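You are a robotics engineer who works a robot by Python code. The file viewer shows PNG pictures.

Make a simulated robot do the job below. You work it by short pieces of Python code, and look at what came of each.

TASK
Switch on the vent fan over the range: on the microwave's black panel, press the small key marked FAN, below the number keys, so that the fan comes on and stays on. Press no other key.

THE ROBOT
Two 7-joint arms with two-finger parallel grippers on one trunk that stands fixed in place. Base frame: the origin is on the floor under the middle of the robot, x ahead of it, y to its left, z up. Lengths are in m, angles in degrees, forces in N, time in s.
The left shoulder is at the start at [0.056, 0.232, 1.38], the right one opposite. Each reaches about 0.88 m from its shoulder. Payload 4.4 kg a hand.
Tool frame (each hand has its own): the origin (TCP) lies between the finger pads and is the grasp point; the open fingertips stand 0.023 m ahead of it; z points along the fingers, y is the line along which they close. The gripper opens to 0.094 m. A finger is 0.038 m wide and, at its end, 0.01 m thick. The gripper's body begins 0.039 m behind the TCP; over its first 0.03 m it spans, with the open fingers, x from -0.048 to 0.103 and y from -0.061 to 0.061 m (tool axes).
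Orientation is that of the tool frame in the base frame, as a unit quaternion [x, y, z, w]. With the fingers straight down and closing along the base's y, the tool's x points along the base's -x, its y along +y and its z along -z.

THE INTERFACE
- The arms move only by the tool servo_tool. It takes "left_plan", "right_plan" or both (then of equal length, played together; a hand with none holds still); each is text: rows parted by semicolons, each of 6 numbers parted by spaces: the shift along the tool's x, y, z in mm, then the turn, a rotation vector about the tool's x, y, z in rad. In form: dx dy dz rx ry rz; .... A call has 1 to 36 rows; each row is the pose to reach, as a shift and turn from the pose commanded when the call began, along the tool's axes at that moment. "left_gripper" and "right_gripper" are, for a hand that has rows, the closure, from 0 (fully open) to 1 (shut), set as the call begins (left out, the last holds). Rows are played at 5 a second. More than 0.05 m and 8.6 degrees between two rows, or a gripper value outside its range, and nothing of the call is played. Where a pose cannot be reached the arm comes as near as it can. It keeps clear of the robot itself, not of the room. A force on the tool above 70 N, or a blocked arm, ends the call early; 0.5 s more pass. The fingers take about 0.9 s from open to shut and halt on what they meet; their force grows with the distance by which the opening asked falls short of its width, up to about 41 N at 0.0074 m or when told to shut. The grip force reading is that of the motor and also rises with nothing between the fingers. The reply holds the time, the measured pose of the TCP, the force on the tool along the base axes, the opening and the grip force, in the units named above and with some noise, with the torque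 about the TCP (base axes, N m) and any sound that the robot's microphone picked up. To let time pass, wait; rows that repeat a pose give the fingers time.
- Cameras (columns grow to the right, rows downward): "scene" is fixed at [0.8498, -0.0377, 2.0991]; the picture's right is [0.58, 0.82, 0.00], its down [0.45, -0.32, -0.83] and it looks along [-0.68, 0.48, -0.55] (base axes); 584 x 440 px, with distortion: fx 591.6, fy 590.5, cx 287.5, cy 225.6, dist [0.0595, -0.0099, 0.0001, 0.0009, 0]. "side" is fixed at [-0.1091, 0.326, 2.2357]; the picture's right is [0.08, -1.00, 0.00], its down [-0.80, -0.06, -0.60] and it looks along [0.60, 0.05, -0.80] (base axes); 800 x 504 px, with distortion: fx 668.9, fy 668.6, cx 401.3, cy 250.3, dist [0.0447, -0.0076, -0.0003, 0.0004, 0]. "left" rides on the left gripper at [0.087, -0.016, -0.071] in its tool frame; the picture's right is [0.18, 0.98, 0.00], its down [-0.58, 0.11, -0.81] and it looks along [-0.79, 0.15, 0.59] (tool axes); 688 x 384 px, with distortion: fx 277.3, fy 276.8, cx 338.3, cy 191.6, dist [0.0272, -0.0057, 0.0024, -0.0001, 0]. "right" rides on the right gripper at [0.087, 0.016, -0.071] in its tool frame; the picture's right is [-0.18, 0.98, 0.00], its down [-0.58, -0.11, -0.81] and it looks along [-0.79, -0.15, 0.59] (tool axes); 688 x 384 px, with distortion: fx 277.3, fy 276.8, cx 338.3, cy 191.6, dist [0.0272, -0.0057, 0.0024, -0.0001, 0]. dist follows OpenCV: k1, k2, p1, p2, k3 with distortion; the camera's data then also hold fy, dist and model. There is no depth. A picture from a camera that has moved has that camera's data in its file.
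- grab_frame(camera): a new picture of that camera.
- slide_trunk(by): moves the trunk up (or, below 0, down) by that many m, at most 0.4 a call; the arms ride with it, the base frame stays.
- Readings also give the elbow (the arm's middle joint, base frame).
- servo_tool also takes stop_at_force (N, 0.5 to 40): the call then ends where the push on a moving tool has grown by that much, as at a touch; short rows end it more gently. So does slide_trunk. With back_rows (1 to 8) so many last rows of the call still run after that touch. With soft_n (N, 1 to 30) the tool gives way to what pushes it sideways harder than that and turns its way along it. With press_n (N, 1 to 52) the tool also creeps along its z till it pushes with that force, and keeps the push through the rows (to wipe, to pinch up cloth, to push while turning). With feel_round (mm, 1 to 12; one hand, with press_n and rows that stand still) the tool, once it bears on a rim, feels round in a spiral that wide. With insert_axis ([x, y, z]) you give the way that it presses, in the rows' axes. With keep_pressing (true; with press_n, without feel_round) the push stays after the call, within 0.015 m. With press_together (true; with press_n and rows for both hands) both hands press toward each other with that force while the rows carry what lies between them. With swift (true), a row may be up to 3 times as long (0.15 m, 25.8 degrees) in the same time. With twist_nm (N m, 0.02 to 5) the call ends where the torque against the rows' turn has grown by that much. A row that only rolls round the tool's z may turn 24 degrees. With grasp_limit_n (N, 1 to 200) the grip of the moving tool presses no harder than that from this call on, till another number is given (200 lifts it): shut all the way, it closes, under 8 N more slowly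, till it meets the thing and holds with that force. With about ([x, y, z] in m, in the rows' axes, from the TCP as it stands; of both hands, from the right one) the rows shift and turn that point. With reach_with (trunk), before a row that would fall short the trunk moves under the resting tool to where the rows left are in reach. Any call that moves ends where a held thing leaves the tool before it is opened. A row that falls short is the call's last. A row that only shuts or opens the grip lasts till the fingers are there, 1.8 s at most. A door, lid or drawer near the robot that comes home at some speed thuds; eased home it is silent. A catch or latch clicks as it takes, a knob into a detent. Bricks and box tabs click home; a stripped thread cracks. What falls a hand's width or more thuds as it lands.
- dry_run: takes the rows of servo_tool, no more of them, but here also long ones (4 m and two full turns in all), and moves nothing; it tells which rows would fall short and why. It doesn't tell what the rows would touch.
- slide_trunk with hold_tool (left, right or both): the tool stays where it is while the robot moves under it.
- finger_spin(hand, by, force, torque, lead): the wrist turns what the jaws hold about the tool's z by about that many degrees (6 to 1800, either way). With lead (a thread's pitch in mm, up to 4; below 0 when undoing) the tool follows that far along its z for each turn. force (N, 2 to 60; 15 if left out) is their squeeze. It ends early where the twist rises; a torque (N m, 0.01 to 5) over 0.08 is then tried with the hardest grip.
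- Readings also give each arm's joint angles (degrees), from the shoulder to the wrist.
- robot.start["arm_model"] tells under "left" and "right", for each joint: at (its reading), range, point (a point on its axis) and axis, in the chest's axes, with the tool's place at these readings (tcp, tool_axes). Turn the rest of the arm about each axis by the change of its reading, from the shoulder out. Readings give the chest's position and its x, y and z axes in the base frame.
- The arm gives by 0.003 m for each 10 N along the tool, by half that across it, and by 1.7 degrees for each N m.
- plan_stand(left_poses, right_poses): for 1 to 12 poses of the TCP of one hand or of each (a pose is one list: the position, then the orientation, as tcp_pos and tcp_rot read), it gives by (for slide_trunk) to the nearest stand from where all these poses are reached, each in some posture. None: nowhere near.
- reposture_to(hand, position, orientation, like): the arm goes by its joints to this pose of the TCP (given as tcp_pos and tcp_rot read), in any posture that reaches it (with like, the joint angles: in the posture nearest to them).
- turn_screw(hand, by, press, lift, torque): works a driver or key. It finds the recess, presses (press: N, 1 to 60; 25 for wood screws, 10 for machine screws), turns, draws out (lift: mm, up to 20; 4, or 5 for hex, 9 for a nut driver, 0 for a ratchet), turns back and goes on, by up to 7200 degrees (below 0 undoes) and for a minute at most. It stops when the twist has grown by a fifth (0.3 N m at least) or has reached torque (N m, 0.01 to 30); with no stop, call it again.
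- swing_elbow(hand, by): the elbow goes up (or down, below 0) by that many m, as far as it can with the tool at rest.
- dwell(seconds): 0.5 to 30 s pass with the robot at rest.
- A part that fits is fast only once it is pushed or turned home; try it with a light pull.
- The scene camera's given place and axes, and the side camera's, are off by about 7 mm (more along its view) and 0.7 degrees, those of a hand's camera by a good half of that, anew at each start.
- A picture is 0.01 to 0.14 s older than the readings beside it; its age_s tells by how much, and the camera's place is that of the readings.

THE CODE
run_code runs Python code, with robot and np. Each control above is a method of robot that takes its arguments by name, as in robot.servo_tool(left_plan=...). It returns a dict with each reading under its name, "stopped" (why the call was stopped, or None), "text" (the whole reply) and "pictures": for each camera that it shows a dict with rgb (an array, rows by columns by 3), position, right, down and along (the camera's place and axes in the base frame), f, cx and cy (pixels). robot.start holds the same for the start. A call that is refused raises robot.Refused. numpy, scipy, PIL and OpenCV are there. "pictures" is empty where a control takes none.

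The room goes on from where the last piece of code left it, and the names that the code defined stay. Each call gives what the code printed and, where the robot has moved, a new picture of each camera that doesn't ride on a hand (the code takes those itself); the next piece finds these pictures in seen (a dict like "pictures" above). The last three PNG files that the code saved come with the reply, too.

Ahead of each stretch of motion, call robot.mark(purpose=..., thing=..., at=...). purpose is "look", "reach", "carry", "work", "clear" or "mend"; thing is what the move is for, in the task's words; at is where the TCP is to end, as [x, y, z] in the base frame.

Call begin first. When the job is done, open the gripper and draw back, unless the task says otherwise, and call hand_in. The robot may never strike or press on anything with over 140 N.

Request:
begin()

```text
The code runs in /workdir/runs/start0.
t: 0.0
left_tcp_pos: [0.2975, 0.4578, 1.7474]
left_tcp_rot: [0.0, 1.0, 0.001, 0.0]
left_wrist_force: [0.5, 0.3, -0.6]
left_ft_torque: [-0.03, -0.03, -0.01]
left_opening: 0.094
left_grasp_force: 0.0
left_joint angles: [163.4, 21.6, 107.6, 71.1, 21.3, 115.2, 112.5]
left_elbow: [0.1723, 0.1809, 1.7354]
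right_tcp_pos: [0.3828, 0.065, 1.6604]
right_tcp_rot: [0.0, 1.0, 0.001, 0.0]
right_wrist_force: [-0.8, 0.0, 0.2]
right_ft_torque: [0.02, -0.01, -0.02]
right_opening: 0.0939
right_grasp_force: 0.1
right_joint angles: [139.1, 35.7, -74.1, 70.7, -41.5, 111.9, -102.4]
right_elbow: [0.2964, -0.2337, 1.67]
trunk travel left (down, up): [-0.347, 0.041]
chest position: [0.0299, -0.0008, 1.3391]
chest axes: [[1.0, 0.0004, 0.0007], [-0.0004, 1.0, 0.0], [-0.0007, 0.0, 1.0]]
at 0 s; pictures: scene, side
```

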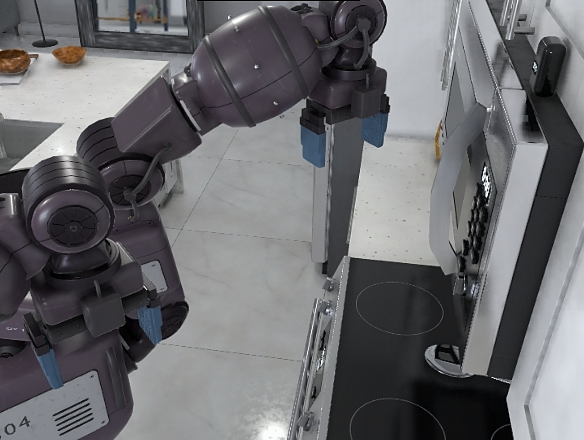

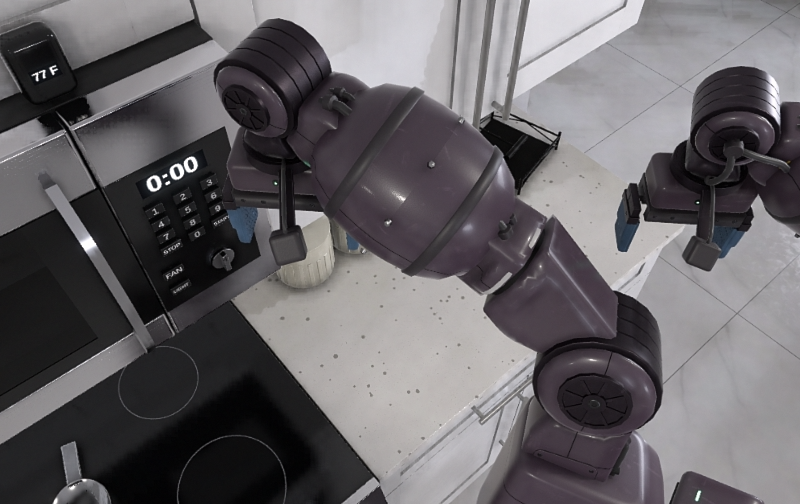

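```python
from PIL import Image
import cv2
print(robot.start.keys())
for k,v in robot.start['pictures'].items():
    print(k,{a:b for a,b in v.items() if a!='rgb'})
print(robot.start['arm_model'])
P={}
for c in ['scene','side','left','right']:
    r=robot.grab_frame(camera=c)
    P[c]=r['pictures'][c]
    print(c,{a:b for a,b in P[c].items() if a!='rgb'})
Image.fromarray(P['side']['rgb']).crop((100,120,300,340)).resize((1000,1100),Image.BICUBIC).save('a.png')
Image.fromarray(P['scene']['rgb']).crop((410,120,560,390)).resize((750,1350),Image.BICUBIC).save('b.png')
Image.fromarray(np.vstack([P['left']['rgb'],P['right']['rgb']])).save('c.png')
```

```text
dict_keys(['stopped', 'text', 't', 'left_tcp_pos', 'left_tcp_rot', 'left_wrist_force', 'left_ft_torque', 'left_opening', 'left_grasp_force', 'left_joint angles', 'left_elbow', 'right_tcp_pos', 'right_tcp_rot', 'right_wrist_force', 'right_ft_torque', 'right_opening', 'right_grasp_force', 'right_joint angles', 'right_elbow', 'trunk travel left (down, up)', 'chest position', 'chest axes', 'pictures', 'arm_model'])
scene {'position': array([ 0.8498, -0.0377,  2.0991]), 'right': array([0.5784, 0.8158, 0.    ]), 'down': array([ 0.4497, -0.3188, -0.8343]), 'along': array([-0.6806,  0.4826, -0.5513]), 'f': 591.6, 'cx': 287.5, 'cy': 225.6, 'fy': 590.5, 'dist': array([ 0.0595, -0.0099,  0.0001,  0.0009,  0.    ]), 'model': 'radial', 'age_s': 0.035}
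right {'position': array([0.2956, 0.0799, 1.7334]), 'right': array([1.841e-01, 9.829e-01, 7.000e-04]), 'down': array([ 0.5816, -0.1095,  0.8061]), 'along': array([ 0.7924, -0.1481, -0.5917]), 'f': 277.3, 'cx': 338.3, 'cy': 191.6, 'fy': 276.8, 'dist': array([ 0.0272, -0.0057,  0.0024, -0.0001,  0.    ]), 'model': 'radial', 'age_s': 0.041}
left {'position': array([0.2094, 0.4427, 1.819 ]), 'right': array([-0.1829,  0.9831,  0.0032]), 'down': array([0.5794, 0.1052, 0.8082]), 'along': array([ 0.7943,  0.1497, -0.5888]), 'f': 277.3, 'cx': 338.3, 'cy': 191.6, 'fy': 276.8, 'dist': array([ 0.0272, -0.0057,  0.0024, -0.0001,  0.    ]), 'model': 'radial', 'age_s': 0.048}
side {'position': array([-0.1091,  0.326 ,  2.2357]), 'right': array([ 0.0794, -0.9968,  0.    ]), 'down': array([-0.7963, -0.0634, -0.6016]), 'along': array([ 0.5997,  0.0478, -0.7988]), 'f': 668.9, 'cx': 401.3, 'cy': 250.3, 'fy': 668.6, 'dist': array([ 0.0447, -0.0076, -0.0003,  0.0004,  0.    ]), 'model': 'radial', 'age_s': 0.038}
{'left': {'at': [163.39, 21.63, 107.56, 71.1, 21.26, 115.16, 112.47], 'range': [[-66.0, 170.0], [-23.0, 147.0], [-147.0, 147.0], [2.0, 144.0], [-164.0, 164.0], [-115.0, 115.0], [-172.0, 172.0]], 'point': [[0.02, 0.1708, 0.0], [0.0262, 0.2321, 0.0409], [0.0583, 0.2087, 0.146], [0.1414, 0.1844, 0.3953], [0.1855, 0.2608, 0.4692], [0.2668, 0.4571, 0.5695], [0.2668, 0.4572, 0.5145]], 'axis': [[0.0, -0.9553, -0.2955], [-0.9583, -0.0845, 0.2731], [-0.285, 0.2083, -0.9356], [-0.9203, 0.2135, 0.3279], [-0.3459, -0.8356, -0.4268], [-0.9239, 0.3825, -0.0001], [-0.0007, -0.0016, 1.0]], 'slides': [False, False, False, False, False, False, False], 'tcp': [0.2669, 0.4574, 0.4075], 'tool_axes': [[-1.0, 0.0004, -0.0007], [0.0004, 1.0, 0.0016], [0.0007, 0.0016, -1.0]]}, 'right': {'at': [139.13, 35.75,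 -74.12, 70.67, -41.51, 111.86, -102.36], 'range': [[-66.0, 170.0], [-23.0, 147.0], [-147.0, 147.0], [2.0, 144.0], [-164.0, 164.0], [-115.0, 115.0], [-172.0, 172.0]], 'point': [[0.02, -0.1708, 0.0], [0.0343, -0.2334, 0.0367], [0.104, -0.2438, 0.1241], [0.2663, -0.2365, 0.3322], [0.307, -0.1495, 0.3955], [0.3538, 0.0634, 0.4833], [0.3538, 0.0635, 0.4283]], 'axis': [[0.0, -0.9553, 0.2955], [0.7562, -0.1934, -0.6251], [0.6203, -0.0922, 0.7789], [-0.7843, -0.0813, 0.615], [0.1991, 0.9059, 0.3737], [-0.9767, 0.2145, 0.0004], [-0.0001, 0.0015, -1.0]], 'slides': [False, False, False, False, False, False, False], 'tcp': [0.3538, 0.0637, 0.3213], 'tool_axes': [[-1.0, 0.0004, 0.0001], [0.0004, 1.0, 0.0014], [-0.0001, 0.0015, -1.0]]}}
scene {'position': array([ 0.8498, -0.0377,  2.0991]), 'right': array([0.5784, 0.8158, 0.    ]), 'down': array([ 0.4497, -0.3188, -0.8343]), 'along': array([-0.6806,  0.4826, -0.5513]), 'f': 591.6, 'cx': 287.5, 'cy': 225.6, 'fy': 590.5, 'dist': array([ 0.0595, -0.0099,  0.0001,  0.0009,  0.    ]), 'model': 'radial', 'age_s': 0.035}
side {'position': array([-0.1091,  0.326 ,  2.2357]), 'right': array([ 0.0794, -0.9968,  0.    ]), 'down': array([-0.7963, -0.0634, -0.6016]), 'along': array([ 0.5997,  0.0478, -0.7988]), 'f': 668.9, 'cx': 401.3, 'cy': 250.3, 'fy': 668.6, 'dist': array([ 0.0447, -0.0076, -0.0003,  0.0004,  0.    ]), 'model': 'radial', 'age_s': 0.038}
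left {'position': array([0.2094, 0.4427, 1.819 ]), 'right': array([-0.1829,  0.9831,  0.0032]), 'down': array([0.5794, 0.1052, 0.8082]), 'along': array([ 0.7943,  0.1497, -0.5888]), 'f': 277.3, 'cx': 338.3, 'cy': 191.6, 'fy': 276.8, 'dist': array([ 0.0272, -0.0057,  0.0024, -0.0001,  0.    ]), 'model': 'radial', 'age_s': 0.048}
right {'position': array([0.2956, 0.0799, 1.7334]), 'right': array([1.841e-01, 9.829e-01, 7.000e-04]), 'down': array([ 0.5816, -0.1095,  0.8061]), 'along': array([ 0.7924, -0.1481, -0.5917]), 'f': 277.3, 'cx': 338.3, 'cy': 191.6, 'fy': 276.8, 'dist': array([ 0.0272, -0.0057,  0.0024, -0.0001,  0.    ]), 'model': 'radial', 'age_s': 0.041}
at 0 s; pictures: a.png, b.png, c.png
```

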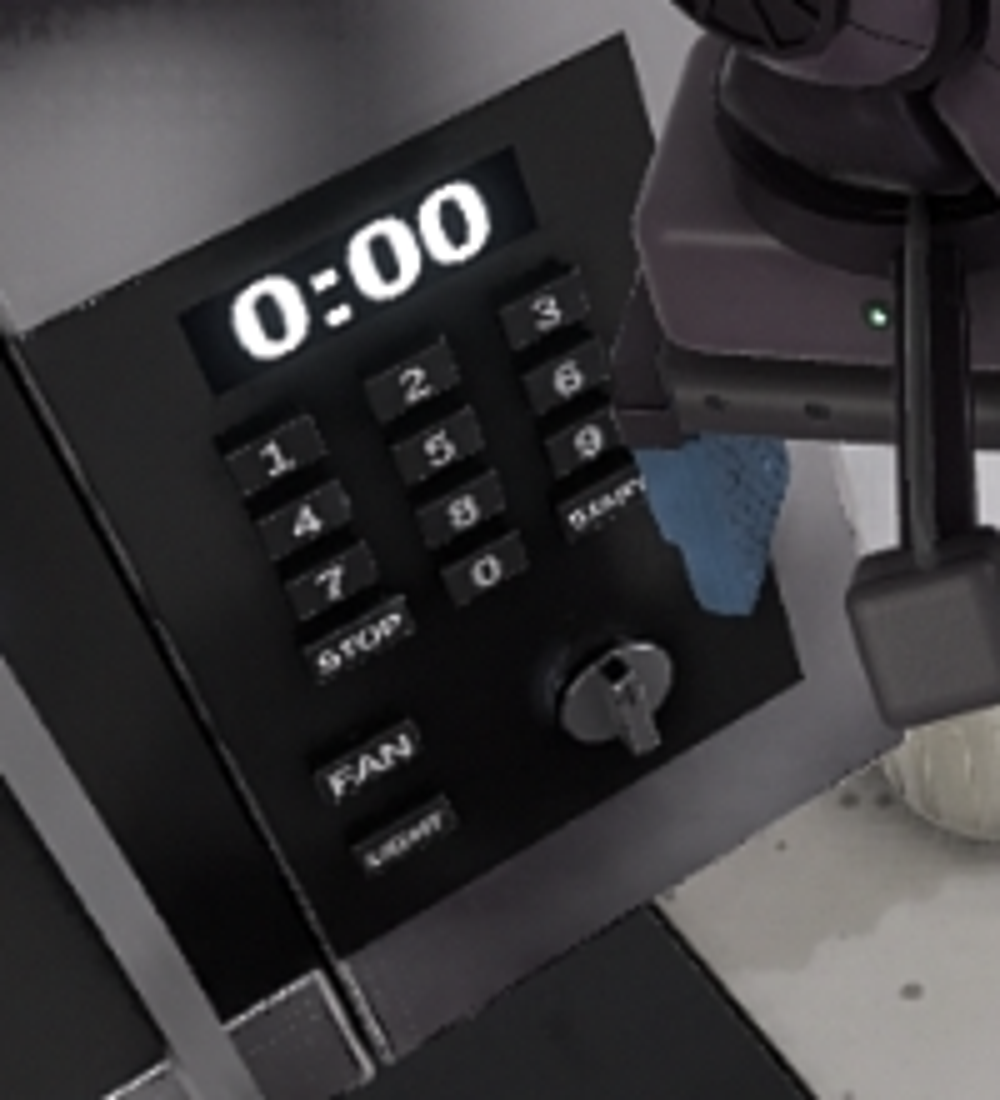

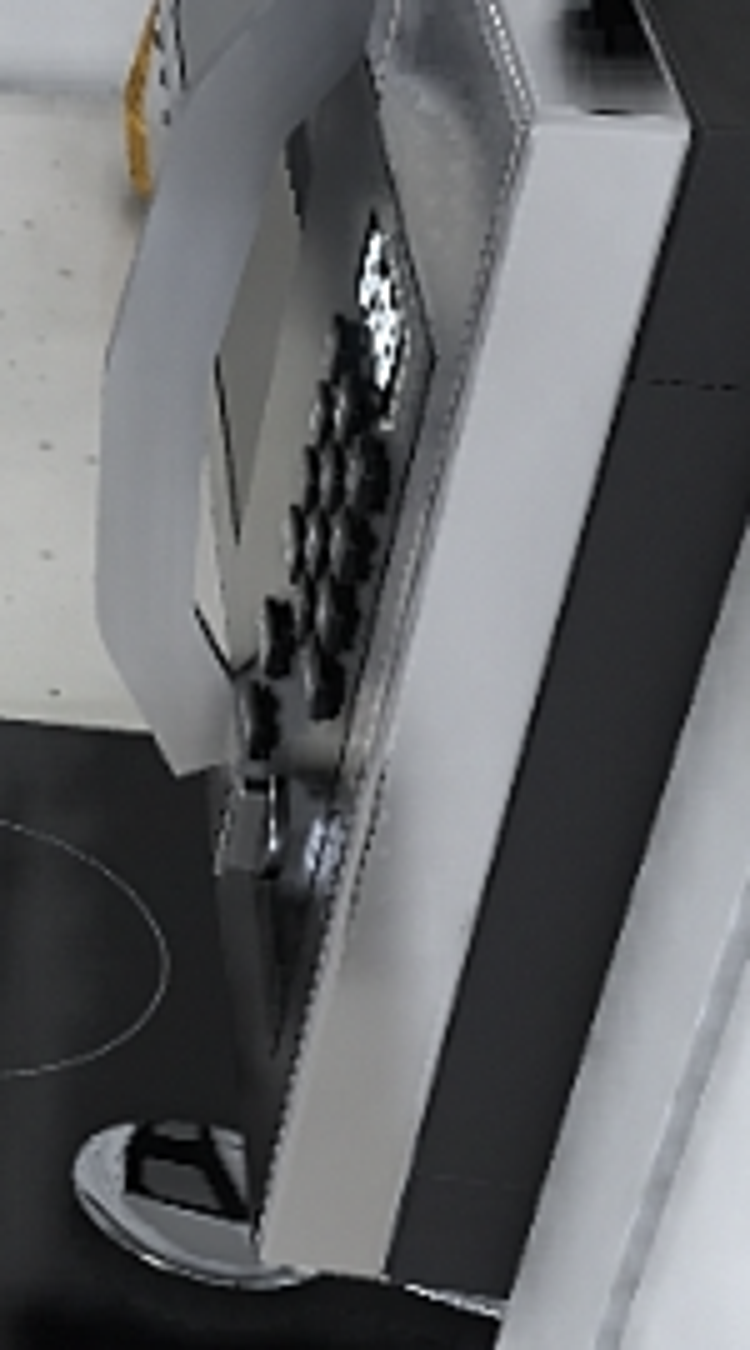

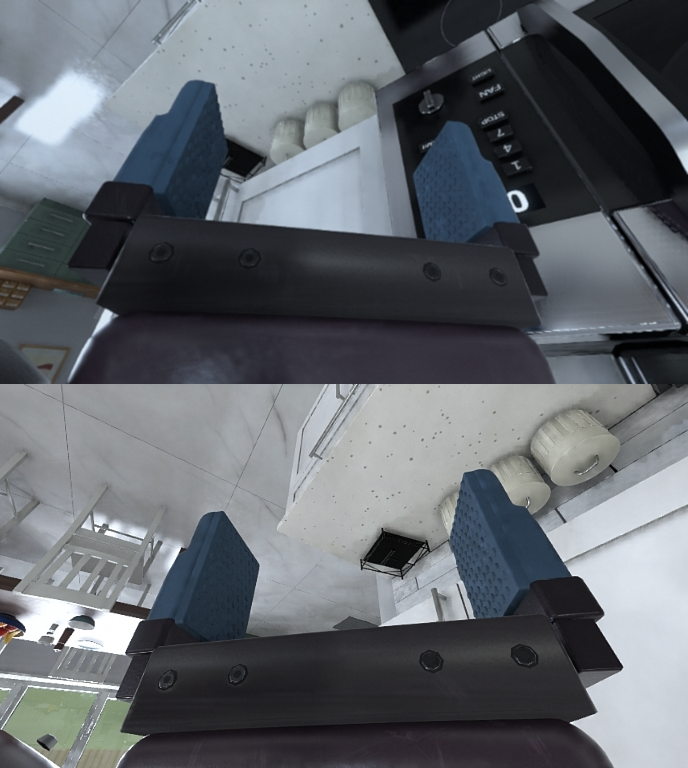

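```python
def avg(c,n=6):
    L=[robot.grab_frame(camera=c)['pictures'][c] for _ in range(n)]
    p=dict(L[-1]); p['rgb']=np.mean([l['rgb'].astype(float) for l in L],0).round().astype(np.uint8)
    for k in ['position','right','down','along']: p[k]=np.mean([l[k] for l in L],0)
    return p
def ray(p,u,v):
    K=np.array([[p['f'],0,p['cx']],[0,p['fy'],p['cy']],[0,0,1]])
    x,y=cv2.undistortPoints(np.array([[[u,v]]],float),K,np.array(p['dist'],float))[0,0]
    d=x*np.array(p['right'])+y*np.array(p['down'])+np.array(p['along'])
    return np.array(p['position']),d/np.linalg.norm(d)
def proj(p,X):
    R=np.array([p['right'],p['down'],p['along']]);q=R@(np.array(X)-p['position'])
    K=np.array([[p['f'],0,p['cx']],[0,p['fy'],p['cy']],[0,0,1]])
    return cv2.projectPoints(q[None],np.zeros(3),np.zeros(3),K,np.array(p['dist'],float))[0][0,0]
def tri(rs):
    A=np.zeros((3,3));b=np.zeros(3)
    for o,d in rs:
        M=np.eye(3)-np.outer(d,d);A+=M;b+=M@o
    X=np.linalg.solve(A,b)
    return X,[round(float(np.linalg.norm(np.cross(X-o,d))*1000),1) for o,d in rs]
def crop(p,box,s,name,gam=1.0):
    im=(255*(p['rgb']/255.)**gam).astype(np.uint8)
    Image.fromarray(im).crop(box).resize(((box[2]-box[0])*s,(box[3]-box[1])*s),Image.BICUBIC).save(name)
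for c in ['scene','side','left']: P[c]=avg(c)
crop(P['left'],(380,20,600,240),5,'a.png',0.7)
crop(P['side'],(135,170,245,310),8,'b.png',0.7)
crop(P['scene'],(440,170,510,310),8,'c.png',0.7)
```

```text
at 0 s; pictures: a.png, b.png, c.png
```

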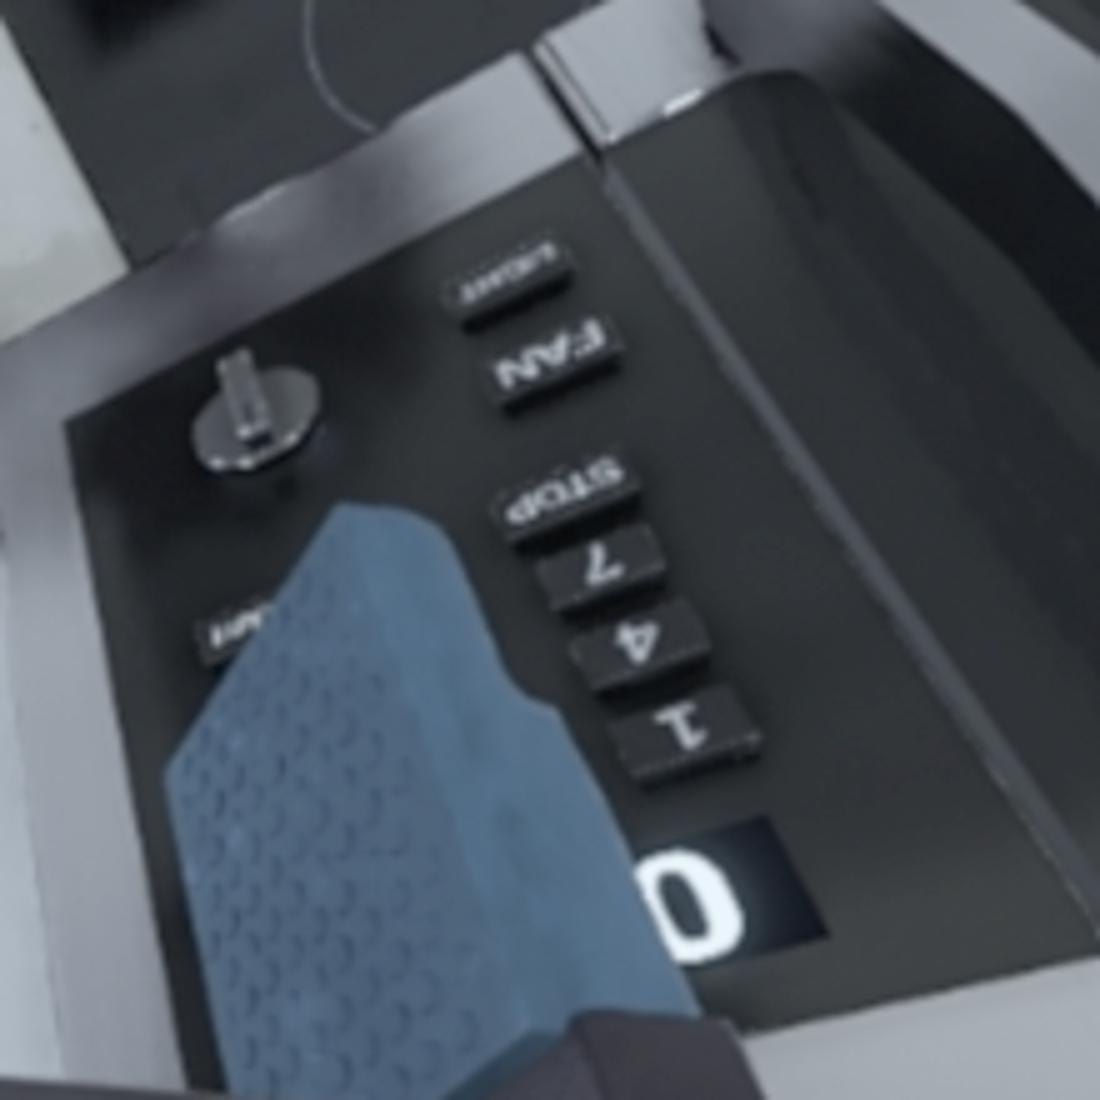

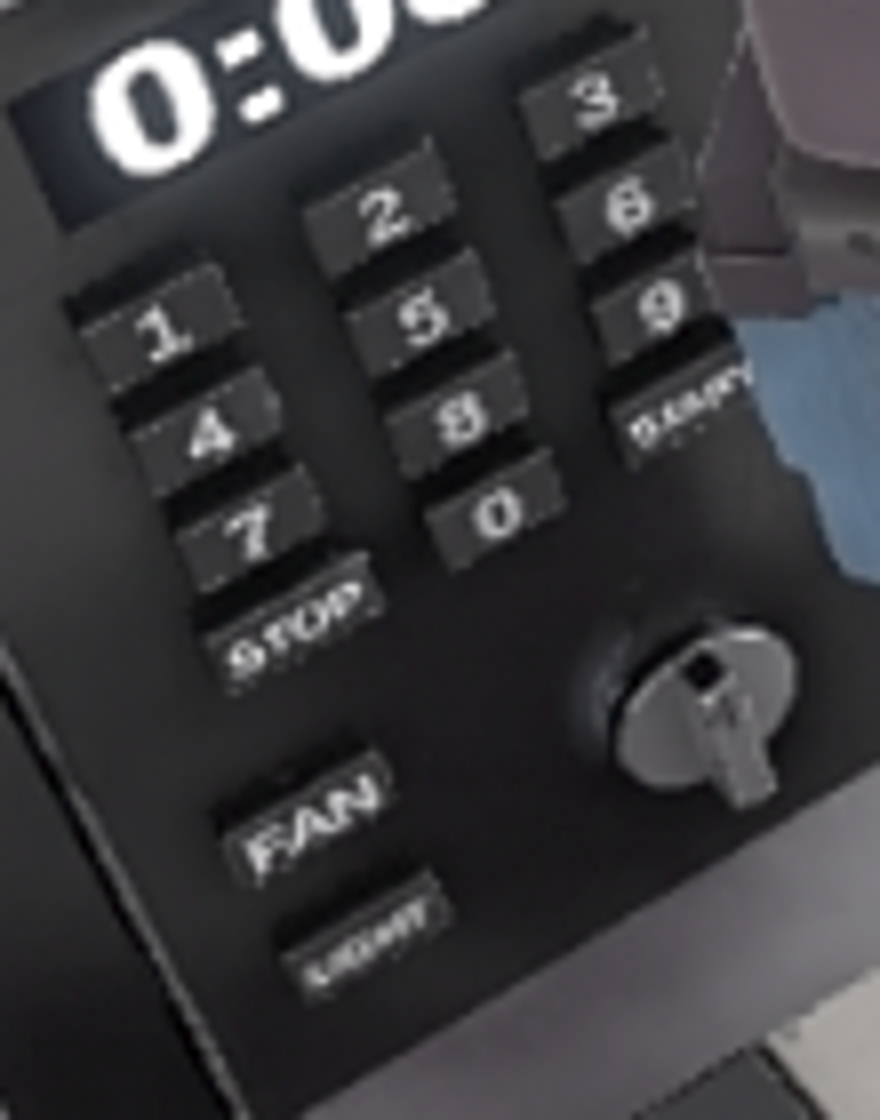

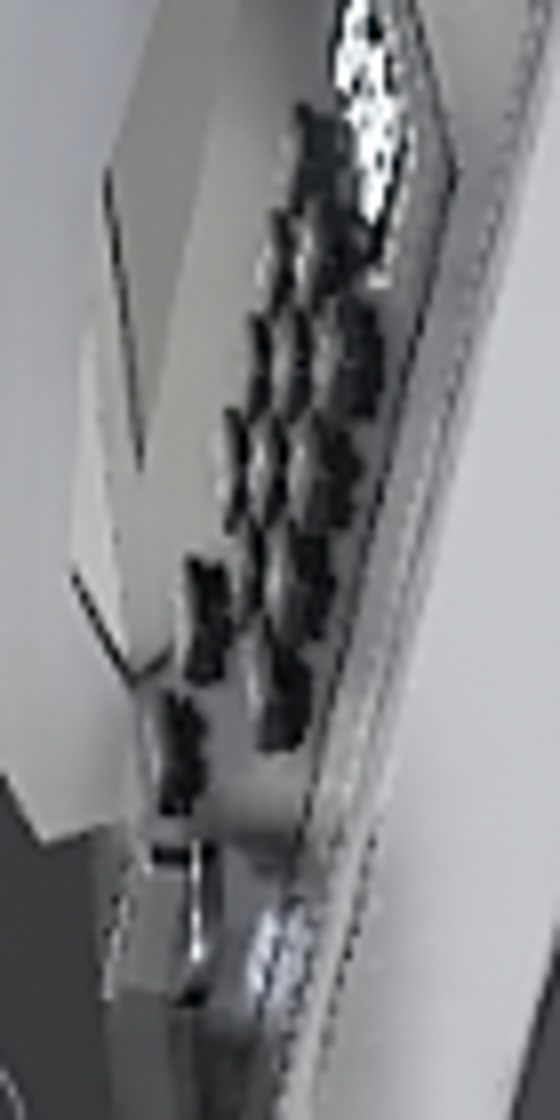

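```python
def px(box,s,u,v): return (box[0]+u/s-0.5, box[1]+v/s-0.5)
Lf=lambda u,v: px((380,20),5,u,v)
Sd=lambda u,v: px((135,170),8,u,v)
Sc=lambda u,v: px((440,170),8,u,v)
Sd0=lambda u,v: px((100,120),5,u,v)
Sc0=lambda u,v: px((410,120),5,u,v)
obs={'FAN':dict(left=Lf(550,355),side=Sd(311,824),scene=Sc(182,628)),
'LIGHT':dict(left=Lf(507,275),side=Sd(367,942),scene=Sc(153,755)),
'STOP':dict(left=Lf(565,492),side=Sd(294,627),scene=Sc(222,480)),
'7':dict(left=Lf(600,565),side=Sd(250,533)),
'4':dict(left=Lf(639,642),side=Sd(208,435)),
'1':dict(left=Lf(683,728),side=Sd(162,332)),
'START':dict(side=Sd(690,403),scene=Sc(257,690)),
'3':dict(side=Sd(594,98),scene=Sc(325,370)),
'pBR':dict(left=Lf(65,424),side=Sd0(803,677)),
'pBL':dict(left=Lf(585,152),side=Sd0(345,958)),
'pTL':dict(left=Lf(1105,955),side=Sd0(22,336)),
'pTR':dict(scene=Sc(456,178),side=Sd0(624,33)),
'dTL':dict(left=Lf(830,936),side=Sd0(178,316)),
'dBL':dict(left=Lf(767,814),side=Sd0(214,396)),
}
X={}
for k,o in obs.items():
    X[k],e=tri([ray(P[c],*uv) for c,uv in o.items()])
    print(k,X[k].round(4),e)
    if len(o)==3:
        for pair in [('left','side'),('left','scene'),('side','scene')]:
            x,e=tri([ray(P[c],*o[c]) for c in pair]);print('   ',pair,x.round(4),e)
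# horizontal direction from one camera lines
def hdir(c,a,b):
    n=np.cross(ray(P[c],*a)[1],ray(P[c],*b)[1]);d=np.cross(n,[0,0,1]);d/=np.linalg.norm(d);d*=np.sign(d[0]);return np.degrees(np.arctan2(d[1],d[0]))
print(hdir('side',obs['pTL']['side'],obs['pTR']['side']),hdir('side',obs['pBL']['side'],obs['pBR']['side']),hdir('left',obs['pBL']['left'],obs['pBR']['left']))
crop(P['left'],(0,0,688,384),2,'a.png',0.8)
```

```text
FAN [0.3667 0.657  1.5278] [3.5, 3.2, 1.0]
    ('left', 'side') [0.3786 0.6682 1.5082] [1.9, 1.9]
    ('left', 'scene') [0.3685 0.6538 1.5309] [0.6, 0.6]
    ('side', 'scene') [0.3647 0.6591 1.5265] [0.6, 0.6]
LIGHT [0.3662 0.6565 1.4948] [3.6, 3.3, 1.0]
    ('left', 'side') [0.3798 0.6694 1.4706] [1.6, 1.6]
    ('left', 'scene') [0.368  0.6533 1.4982] [0.6, 0.6]
    ('side', 'scene') [0.3641 0.6587 1.4934] [0.7, 0.7]
STOP [0.3738 0.6499 1.5712] [3.1, 2.8, 1.0]
    ('left', 'side') [0.3831 0.6582 1.5576] [2.0, 2.0]
    ('left', 'scene') [0.3753 0.6472 1.5735] [0.8, 0.8]
    ('side', 'scene') [0.3721 0.6518 1.5702] [0.7, 0.7]
7 [0.3828 0.6577 1.5826] [2.3, 2.3]
4 [0.3814 0.6561 1.6083] [2.2, 2.2]
1 [0.3803 0.655  1.6335] [2.2, 2.2]
START [0.4224 0.6024 1.5693] [0.9, 0.9]
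3 [0.4229 0.6014 1.6409] [1.1, 1.1]
pBR [0.499  0.5975 1.3927] [1.7, 1.7]
pBL [0.3589 0.6885 1.4401] [1.7, 1.7]
pTL [0.357  0.6838 1.6978] [1.9, 1.9]
pTR [0.4549 0.5771 1.7034] [1.8, 1.8]
dTL [0.3786 0.6613 1.6832] [2.1, 2.1]
dBL [0.3794 0.6626 1.6551] [1.9, 1.9]
-45.34701723605611 -45.03590926561818 -45.15451595691165
at 0 s; pictures: a.png
```

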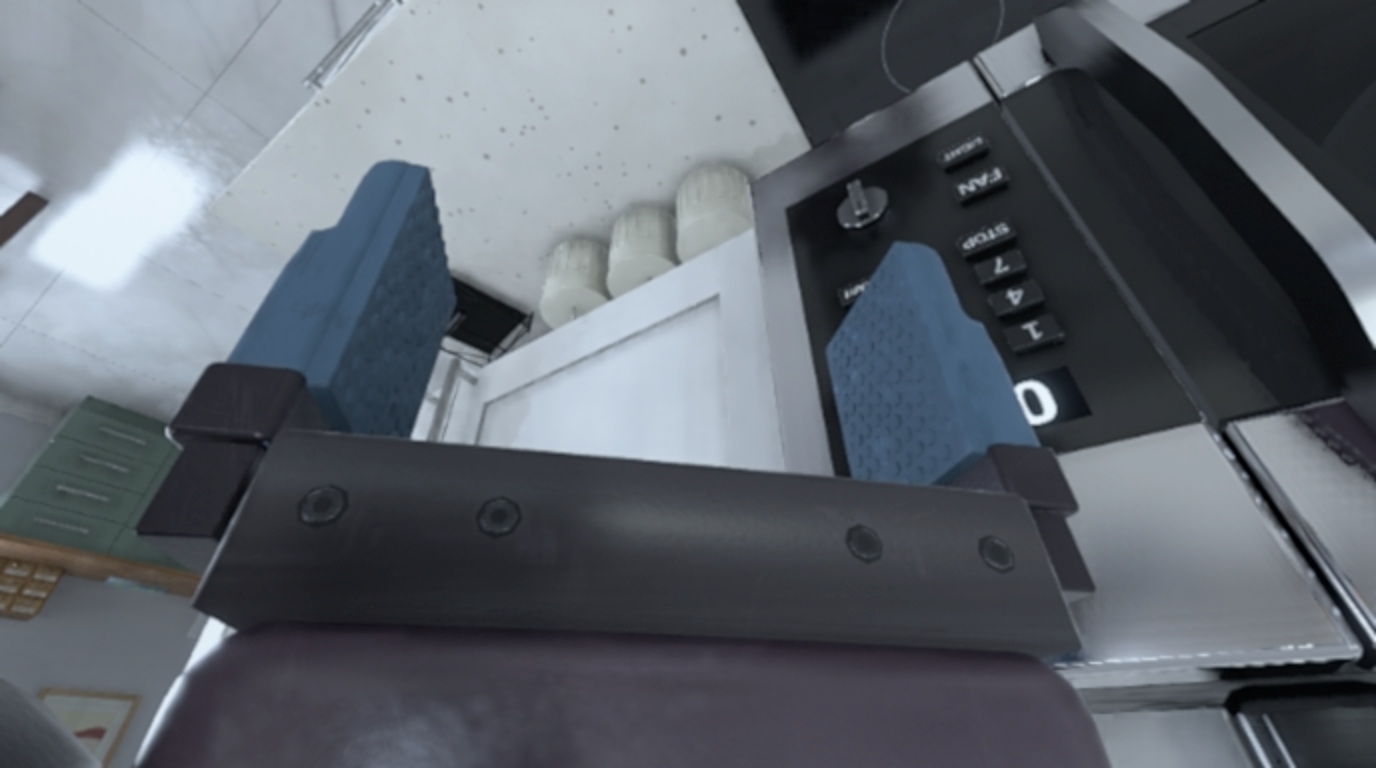

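```python
from scipy.spatial.transform import Rotation as Rot, Slerp
a=np.radians(44.8); n=np.array([np.cos(a),np.sin(a),0]); lat=np.array([-n[1],n[0],0]); up=np.array([0,0,1.])
F=np.array([0.3675,0.6555,1.529])
loc=lambda x:((np.array([lat,up,-n])@(x-F))*1000).round(1)
s=robot.grab_frame(camera='left')
p0=np.array(robot.start['left_tcp_pos']);R0=Rot.from_quat(robot.start['left_tcp_rot'])
def fing(uv,y):
    o,d=ray(P['left'],*uv);o=R0.inv().apply(o-p0);d=R0.inv().apply(d);t=(y-o[1])/d[1];return ((o+t*d)*1000).round(1)
for uv in [(340,503),(300,560),(163,770),(228,1090),(530,1030),(400,640)]: print(uv,fing(Lf(*uv),0.047))
for uv in [(430,167),(440,215),(456,300),(410,435),(325,395)]: print(uv,fing((uv[0]/2-.5,uv[1]/2-.5),-0.047))
def onplane(c,uv,off=0):
    o,d=ray(P[c],*uv);t=((F-off*n-o)@n)/(d@n);return o+t*d
for nm,uv in [('FAN TL',Sd(224,836)),('FAN TR',Sd(373,750)),('FAN BR',Sd(398,800)),('FAN BL',Sd(256,888))]: print(nm,loc(onplane('side',uv)))
print('knob',loc(tri([ray(P['side'],*Sd(748,785)),ray(P['scene'],*Sc(112,985))])[0]))
print('handle ends',loc(onplane('side',(47,178),-0.005)),loc(onplane('side',(150,350),-0.005)))
for off in [0.03,0.04,0.05,0.06]: print(off,loc(onplane('side',(88,243),off)),proj(P['scene'],onplane('side',(88,243),off)))
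def toolR(pitch,roll=0):
    t=np.radians(pitch);z=n*np.cos(t)-up*np.sin(t);y=lat;x=np.cross(y,z)
    return Rot.from_matrix(np.array([x,y,z]).T)*Rot.from_rotvec([0,0,np.radians(roll)])
def rows(pc,Rc,poses):
    return '; '.join(' '.join(['%.2f'%v for v in Rc.inv().apply(p-pc)*1000]+['%.4f'%v for v in (Rc.inv()*R).as_rotvec()]) for p,R in poses)
def path(pa,Ra,pb,Rb,N):
    sl=Slerp([0,1],Rot.concatenate([Ra,Rb]));out=[]
    for i in range(1,N+1):
        t=i/N;t=0.5-0.5*np.cos(np.pi*t);out.append((pa+(pb-pa)*t,sl(t)))
    return out
for pitch in [0,15,30]:
  for roll in [0,90,-90]:
    R1=toolR(pitch,roll);p1=F-0.06*n-R1.apply([0,0,0.023])
    r=robot.dry_run(left_plan=rows(p0,R0,path(p0,R0,p1,R1,24)))
    print(pitch,roll,p1.round(3),r['text'])
```

```text
(340, 503) [18.  47.  25.8]
(300, 560) [10.8 47.  26.4]
(163, 770) [-20.8  47.   27.1]
(228, 1090) [-21.1  47.  -11.9]
(530, 1030) [ 18.   47.  -26.9]
(400, 640) [19.1 47.   7.8]
(430, 167) [ 24.9 -47.   16.5]
(440, 215) [ 14.5 -47.   16.8]
(456, 300) [ -8.3 -47.   16.5]
(410, 435) [ -7.6 -47.  -18.8]
(325, 395) [ 25.1 -47.  -32.3]
FAN TL [17.1  5.6  0. ]
FAN TR [-9.2  5.5  0. ]
FAN BR [-9.5 -8.8  0. ]
FAN BL [16.3 -9.8 -0. ]
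knob [-62.2 -43.3   9.6]
handle ends [ 72.6 216.7  -5. ] [  76.3 -130.8   -5. ]
0.03 [ 73.9 147.6  30. ] [454.61061497 146.23176381]
0.04 [ 74.5 157.9  40. ] [449.18687646 139.80244295]
0.05 [ 75.  168.3  50. ] [443.72461543 133.32082439]
0.06 [ 75.5 178.6  60. ] [438.2230501  126.78580617]
0 0 [0.309 0.597 1.529] left hand would fall short: row 5, 6, 7, 8, 9, 10, 11, 12, 13, 14, 15, 16, 17, 18, 19, 20, 21, 22, 23, 24 (row 5: the arm would meet the robot's body; short by 0.009 m and 3.0 degrees; another posture of the arm reaches the last pose; with reach_with the robot looks for a place from which the rows are in reach)
0 90 [0.309 0.597 1.529] left hand would fall short: row 5, 6, 7, 8, 9, 10, 11, 12, 13, 14, 15, 16, 17, 18, 19, 20, 21, 22, 23, 24 (row 5: the arm would meet the robot's body; short by 0.013 m and 5.0 degrees; another posture of the arm reaches the last pose; with reach_with the robot looks for a place from which the rows are in reach)
0 -90 [0.309 0.597 1.529] left hand would fall short: row 9, 10, 11, 12, 13, 14, 15, 16, 17, 18, 19, 20, 21, 22, 23, 24 (row 9: the arm would meet the robot's body; short by 0.008 m and 4.0 degrees; another posture of the arm reaches the last pose; with reach_with the robot looks for a place from which the rows are in reach)
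15 0 [0.309 0.598 1.535] left hand would fall short: row 5, 6, 7, 8, 9, 10, 11, 12, 13, 14, 15, 16, 17, 18, 19, 20, 21, 22, 23, 24 (row 5: the arm would meet the robot's body; short by 0.005 m and 2.0 degrees; another posture of the arm reaches the last pose; with reach_with the robot looks for a place from which the rows are in reach)
15 90 [0.309 0.598 1.535] left hand would fall short: row 5, 6, 7, 8, 9, 10, 11, 12, 13, 14, 15, 16, 17, 18, 19, 20, 21, 22, 23, 24 (row 5: the arm would meet the robot's body; short by 0.009 m and 3.0 degrees; another posture of the arm reaches the last pose; with reach_with the robot looks for a place from which the rows are in reach)
15 -90 [0.309 0.598 1.535] left hand would fall short: row 10, 11, 12, 13, 14, 15, 16, 17, 18, 19, 20, 21, 22, 23, 24 (row 10: the arm would meet the robot's body; short by 0.011 m and 6.0 degrees; another posture of the arm reaches the last pose; with reach_with the robot looks for a place from which the rows are in reach)
30 0 [0.311 0.599 1.54 ] left hand would fall short: row 6, 7, 8, 9, 10, 11, 12, 13, 14, 15, 16, 17, 18, 19, 20, 21, 22, 23, 24 (row 6: the arm would meet the robot's body; short by 0.008 m and 2.0 degrees; another posture of the arm reaches the last pose; with reach_with the robot looks for a place from which the rows are in reach)
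30 90 [0.311 0.599 1.54 ] left hand would fall short: row 5, 6, 7, 8, 9, 10, 11, 12, 13, 14, 15, 16, 17, 18, 19, 20, 21, 22, 23, 24 (row 5: the arm would meet the robot's body; short by 0.006 m and 2.0 degrees; another posture of the arm reaches the last pose; with reach_with the robot looks for a place from which the rows are in reach)
30 -90 [0.311 0.599 1.54 ] left hand would fall short: row 19, 20, 21, 22, 23, 24 (row 19: joint 7 at its end (1 is at the shoulder); short by 0.01 m and 7.0 degrees; another posture of the arm reaches the last pose; with reach_with the robot looks for a place from which the rows are in reach)
at 0 s; pictures: scene, side
```

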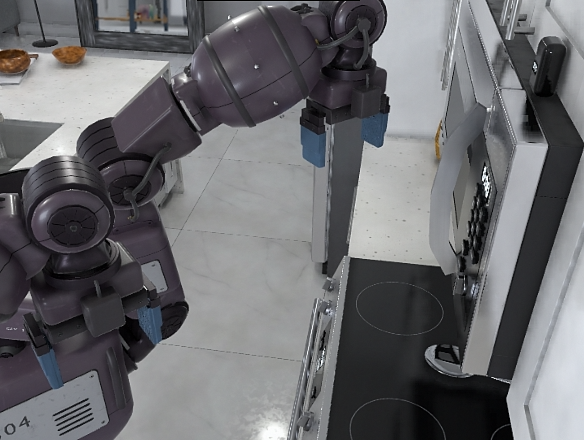

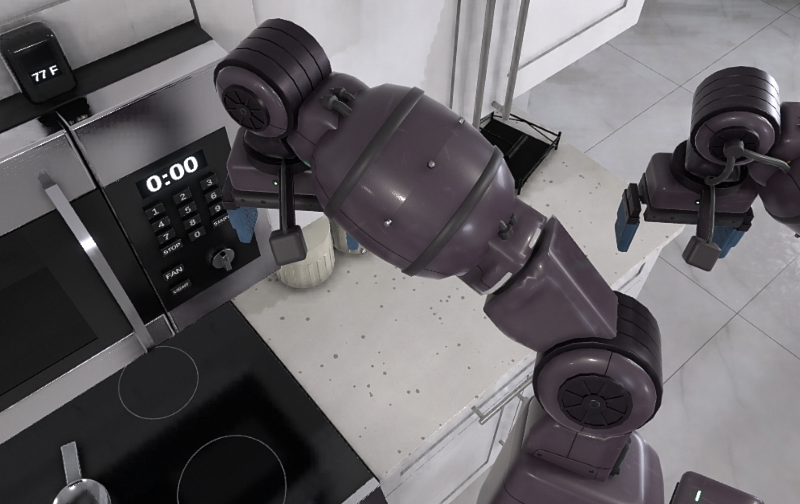

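```python
from scipy.optimize import least_squares
M=robot.start['arm_model']['left'];q0=np.array(M['at']);rng=np.array(M['range'])
Cp=np.array(robot.start['chest position']);CR=np.array(robot.start['chest axes']).T
pts=np.array(M['point']);axs=np.array(M['axis']);axs/=np.linalg.norm(axs,axis=1)[:,None]
def fk(q):
    R=np.eye(3);t=np.zeros(3);J=[]
    for i in range(7):
        J.append(Cp+CR@(R@pts[i]+t))
        Ri=cv2.Rodrigues(axs[i]*np.radians(q[i]-q0[i]))[0]
        t=t+R@(pts[i]-Ri@pts[i]);R=R@Ri
    return Cp+CR@(R@np.array(M['tcp'])+t),CR@R@np.array(M['tool_axes']).T,np.array(J)
def ik(p,R,qi,w=1e-5):
    Rm=R.as_matrix()
    def f(q):
        a,b,_=fk(q);return np.r_[a-p,0.3*cv2.Rodrigues(Rm.T@b)[0].ravel(),w*(q-qi)]
    r=least_squares(f,np.clip(qi,rng[:,0]+1,rng[:,1]-1),bounds=(rng[:,0],rng[:,1]),max_nfev=60)
    return r.x,np.linalg.norm(r.fun[:6])
np.set_printoptions(suppress=True,linewidth=200)
g=np.random.default_rng(0)
for pitch in [0,20]:
  for roll in [-90,0,90,180]:
    R1=toolR(pitch,roll);p1=F-0.06*n-R1.apply([0,0,0.023]);S=[]
    for k in range(14):
        qi=q0 if k==0 else g.uniform(rng[:,0],rng[:,1])
        q,e=ik(p1,R1,qi)
        if e<1e-3:S.append(q)
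    S.sort(key=lambda q:np.linalg.norm(q-q0))
    print(pitch,roll)
    for q in S[:6]: print('   ',q.round(0),'elbow',fk(q)[2][3].round(2),round(np.linalg.norm(q-q0)))
```

```text
0 -90
    [149.  20. 106. 137. 146.  66. 144.] elbow [0.26 0.18 1.69] 154
    [101. 145. -78. 138.  37. -62. 163.] elbow [-0.13  0.55  1.43] 303
    [   7.   66.   59.  135. -152.   96.  -62.] elbow [0.09 0.6  1.22] 306
    [-66.  79.  94. 134.  35. -70. 158.] elbow [-0.11  0.59  1.4 ] 311
    [125. 144. -92. 138.  36. -70. 150.] elbow [-0.09  0.57  1.36] 311
    [  27.   56.   55.  135. -161.  105.  -81.] elbow [0.2  0.56 1.19] 311
0 0
    [127.  16.  93. 138. 146.  80.  75.] elbow [0.37 0.19 1.6 ] 155
    [127.  16.  93. 138. 146.  80.  76.] elbow [0.37 0.19 1.59] 155
    [145.  19. 104. 137. 146.  69.  58.] elbow [0.28 0.18 1.68] 159
    [170.  28. 116. 137. 153.  53.  30.] elbow [0.13 0.22 1.75] 180
    [ -1.  69.  62. 135.  30. -93.  34.] elbow [0.06 0.6  1.23] 292
    [ -5.  71.  63. 134.  31. -91.  37.] elbow [0.04 0.61 1.24] 292
0 90
    [129.  16.  94. 138. 146.  79. -16.] elbow [0.36 0.19 1.6 ] 197
    [122.  16.  90. 138. -34. -84. 171.] elbow [0.39 0.2  1.57] 229
    [166.  26. 114. 137. 151.  56. -55.] elbow [0.16 0.21 1.74] 230
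    [  33.   52.   55.  136. -164.  107.   93.] elbow [0.24 0.54 1.19] 244
    [ -12.   73.   66.  134. -147.   88.  131.] elbow [0.02 0.61 1.26] 262
    [ -17.   74.   68.  134. -147.   87.  134.] elbow [0.   0.61 1.27] 265
0 180
    [169.  28. 115. 137. -28. -54.  31.] elbow [0.14 0.22 1.75] 205
    [132.  16.  96. 138. -35. -77.  71.] elbow [0.34 0.18 1.62] 218
    [ 77.  26.  66. 137. 164. 107. -53.] elbow [0.43 0.34 1.32] 248
    [ 91.  21.  73. 137. 156. 101. -69.] elbow [0.44 0.28 1.39] 249
    [  33.   52.   55.  136. -164.  107.    3.] elbow [0.24 0.54 1.19] 267
    [  88.  147.  -71.  137. -144.   57.   81.] elbow [-0.14  0.53  1.47] 299
20 -90
    [147.  16.  99. 130. 115.  56. 169.] elbow [0.27 0.16 1.68] 139
    [143.  15.  96. 130. 115.  61. 172.] elbow [0.29 0.16 1.67] 139
    [117.  17.  79. 130. -59. -87.   6.] elbow [0.4  0.21 1.54] 255
    [  13.   76.   57.  126.   42. -115.  121.] elbow [0.11 0.61 1.28] 291
    [  13.   76.   57.  126.   42. -115.  121.] elbow [0.11 0.61 1.28] 291
    [  13.   76.   57.  126.   42. -115.  121.] elbow [0.11 0.61 1.28] 291
20 0
    [134.  15.  90. 130. 116.  70.  87.] elbow [0.34 0.17 1.63] 128
    [104.  20.  71. 129. 126.  99. 104.] elbow [0.43 0.25 1.48] 140
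    [ 99.  23.  68. 129. 129. 104. 108.] elbow [0.43 0.28 1.45] 145
    [  13.   76.   57.  126.   42. -115.   31.] elbow [0.11 0.61 1.28] 302
    [  13.   76.   57.  126.   42. -115.   31.] elbow [0.11 0.61 1.28] 302
    [   3.   79.   61.  126.   46. -110.   37.] elbow [0.07 0.62 1.3 ] 302
20 90
    [134.  15.  90. 130. 116.  70.  -3.] elbow [0.34 0.17 1.63] 171
    [ 87.  29.  61. 129. 138. 115.  29.] elbow [0.43 0.34 1.38] 179
    [ 111.  138.  -75.  130. -118.   79.  145.] elbow [-0.09  0.57  1.42] 273
    [ -50.   85.   92.  125. -122.   89.  143.] elbow [-0.05  0.61  1.39] 274
    [  75.  147.  -56.  129. -110.   59.  155.] elbow [-0.14  0.51  1.52] 275
    [ 75. 147. -56. 129.  70. -59. -25.] elbow [-0.14  0.51  1.52] 324
20 180
    [170.  23. 113. 129. -62. -32.  63.] elbow [0.13 0.19 1.75] 186
    [154.  17. 103. 130. -65. -49.  75.] elbow [0.23 0.16 1.71] 199
    [141.  15.  95. 130. -65. -62.  83.] elbow [0.3  0.17 1.66] 210
    [  -0.   80.   63.  126. -133.  109.   38.] elbow [0.06 0.62 1.3 ] 254
    [  93.   25.   64.  129.  -47. -109.  113.] elbow [0.44 0.31 1.42] 256
    [ -27.   84.   78.  125. -126.   98.   47.] elbow [-0.01  0.62  1.35] 265
at 0 s; pictures: none, as the robot has not moved
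```

```python
R1=toolR(10,-90);p1=F-0.05*n-R1.apply([0,0,0.023])
q1,e=ik(p1,R1,np.array([165,23,111,132,132,46,140.]));print(q1.round(1),e,fk(q1)[2][3])
body=np.array([[x,y,z] for x in(-.019,.019) for y in(-.057,.057) for z in(.023,)]+[[x,y,z] for x in(-.048,.11) for y in(-.065,.065) for z in(-.039,-.1)])
N=18;poses=[]
off0=p0-fk(q0)[0]
for i in range(1,N+1):
    t=i/N;t=0.3*t+0.7*(0.5-0.5*np.cos(np.pi*t))
    p,Rm,J=fk(q0+(q1-q0)*t);p=p+off0*(1-t);R=Rot.from_matrix(Rm)
    pp,Rp=poses[-1] if poses else (p0,R0)
    poses.append((p,R));B=np.array([loc(p+R.apply(b)) for b in body])
    print(i,loc(p),'nearest',B[B[:,2].argmin()],'step',round(np.linalg.norm(p-pp)*1000),round(np.degrees((Rp.inv()*R).magnitude()),1),'wrist',loc(J[5]))
print(robot.dry_run(left_plan=rows(p0,R0,poses+[(p1+0.03*n,R1),(p1+0.06*n,R1),(p1+0.02*n,R1),(p1-0.02*n,R1)]))['text'])
```

```text
[162.   22.6 110.8 132.4 135.7  46.6 141.7] 2.2890836707224598e-08 [0.1810321  0.19057634 1.73196382]
1 [-93.3 211.6 182.9] nearest [-79.5 251.9 103.9] step 9 2.6 wrist [-87.1 372.9 188. ]
2 [-97.1 202.  174.1] nearest [-80.6 243.7  96.4] step 14 3.8 wrist [-81.5 362.5 184. ]
3 [-102.4  190.2  163.1] nearest [-81.6 233.4  87.2] step 17 5.1 wrist [-74.3 348.6 179.3]
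4 [-109.   177.2  150.2] nearest [-82.  221.4  76.9] step 19 6.4 wrist [-66.  331.2 174.4]
5 [-116.4  164.   136.1] nearest [-81.2 208.1  66.4] step 21 7.7 wrist [-56.9 310.7 169.9]
6 [-123.4  151.5  121.2] nearest [-78.1 193.7  56.2] step 21 9.0 wrist [-47.5 287.2 166.4]
7 [-128.5  140.3  106. ] nearest [-72.  177.9  47.4] step 20 10.1 wrist [-38.1 261.4 164.5]
8 [-130.1  130.3   91.1] nearest [-103.1  104.9   38.5] step 18 11.1 wrist [-29.3 234.  164.6]
9 [-126.9  120.9   77.2] nearest [-97.5  92.5  27.5] step 17 11.9 wrist [-21.4 205.6 166.8]
10 [-118.4  111.    65.4] nearest [-87.   78.6  19.5] step 18 12.4 wrist [-14.7 177.3 171.3]
11 [-104.9   99.7   56.4] nearest [-72.3  62.5  15.3] step 20 12.5 wrist [ -9.3 149.9 177.7]
12 [-87.7  86.5  51. ] nearest [-55.   44.2  15.1] step 22 12.3 wrist [ -5.3 124.2 185.7]
13 [-68.6  71.4  49.4] nearest [-37.2  24.2  19. ] step 24 11.6 wrist [ -2.5 100.8 194.7]
14 [-49.7  55.2  51.4] nearest [-58.8 111.   20.7] step 25 10.6 wrist [ -0.9  80.4 204. ]
15 [-32.5  39.2  56. ] nearest [-31.9  94.8  23.6] step 24 9.3 wrist [ -0.   63.2 213.1]
16 [-18.1  24.5  62. ] nearest [-9.4 79.1 29. ] step 21 7.8 wrist [  0.2  49.4 221.1]
17 [-7.3 12.5 67.9] nearest [ 7.6 65.8 35.1] step 17 6.0 wrist [  0.2  39.  227.6]
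18 [-0.   4.  72.7] nearest [19.  56.1 40.1] step 12 4.1 wrist [  0.   32.2 232.2]
every row is in reach
at 0 s; pictures: scene, side
```

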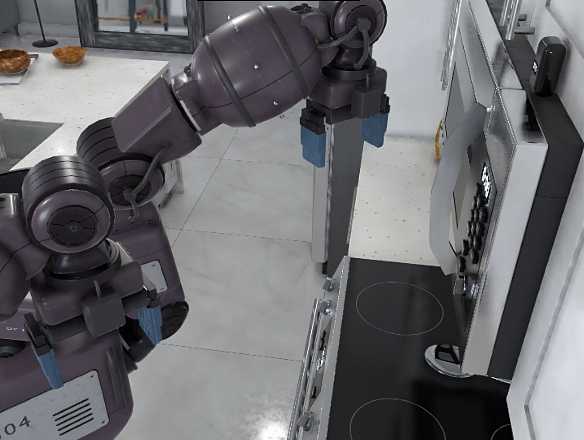

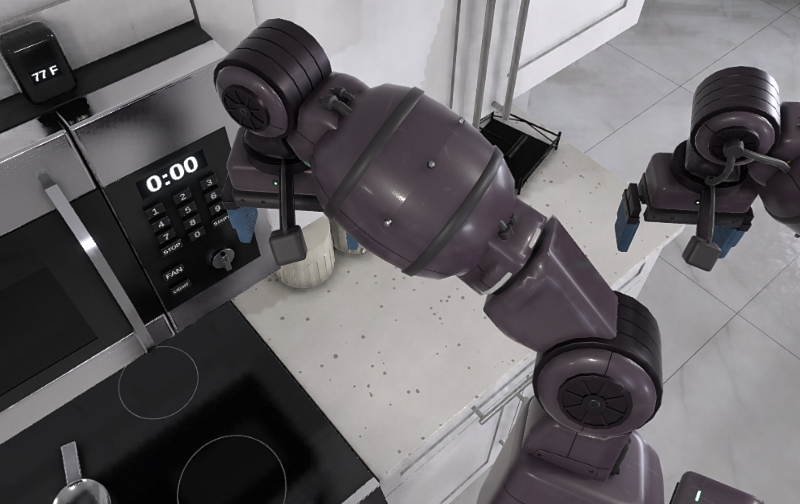

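```python
def mk(N,wl,wr):
    out=[];sl=Slerp([0,1],Rot.concatenate([R0,R1]))
    v=np.minimum(1,np.minimum(np.arange(1,N+1),np.arange(N,0,-1))/3.);T=np.cumsum(v)/v.sum()
    for t in T:
        p,Rm,J=fk(q0+(q1-q0)*t);p=p+off0*(1-t);Rj=Rot.from_matrix(Rm)
        ps=p0+(p1-p0)*t;d=p-ps;d-=n*(d@n)*0.8
        Rs=sl(min(t,1));out.append((ps+wl*d,Rs*Rot.from_rotvec(wr*(Rs.inv()*Rj).as_rotvec())))
    return out
for wl,wr in [(0,1),(0.5,0.5),(0.5,1),(1,0),(1,1)]:
    po=mk(24,wl,wr);al=[(p0,R0)]+po
    ang=max(np.degrees((a[1].inv()*b[1]).magnitude()) for a,b in zip(al,al[1:]))
    near=min(loc(p+R.apply(b))[2] for p,R in po for b in body)
    print(wl,wr,round(ang,1),near,robot.dry_run(left_plan=rows(p0,R0,po+[(p1+0.03*n,R1),(p1+0.06*n,R1),(p1+0.02*n,R1),(p1-0.02*n,R1)]))['text'])
```

```text
0 1 8.3 40.1 every row is in reach
0.5 0.5 7.3 40.1 left hand would fall short: row 7, 8, 9, 10, 11, 12, 13, 14, 15, 16, 17, 18, 19, 20, 21, 22, 23, 24, 25 (row 7: the arm would meet the robot's body; short by 0.011 m and 6.0 degrees; another posture of the arm reaches the last pose; with reach_with the robot looks for a place from which the rows are in reach)
0.5 1 8.3 40.1 left hand would fall short: row 9, 10, 11, 12, 13, 14, 15, 16, 17, 18, 19, 20, 21, 22, 23, 24 (row 9: the arm would meet the robot's body; short by 0.006 m and 4.0 degrees; another posture of the arm reaches the last pose; with reach_with the robot looks for a place from which the rows are in reach)
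1 0 6.6 39.6 left hand would fall short: row 6, 7, 8, 9, 10, 11, 12, 13, 14, 15, 16, 17, 18, 19, 20, 21, 22, 23, 24, 25 (row 6: the arm would meet the robot's body; short by 0.013 m and 7.0 degrees; another posture of the arm reaches the last pose; with reach_with the robot looks for a place from which the rows are in reach)
1 1 8.3 40.1 left hand would fall short: row 6, 7, 8, 9, 10, 11, 12, 13, 14, 15, 16, 17, 18, 19, 20, 21, 22, 23, 24, 25 (row 6: the arm would meet the robot's body; short by 0.011 m and 5.0 degrees; another posture of the arm reaches the last pose; with reach_with the robot looks for a place from which the rows are in reach)
at 0 s; pictures: scene, side
```

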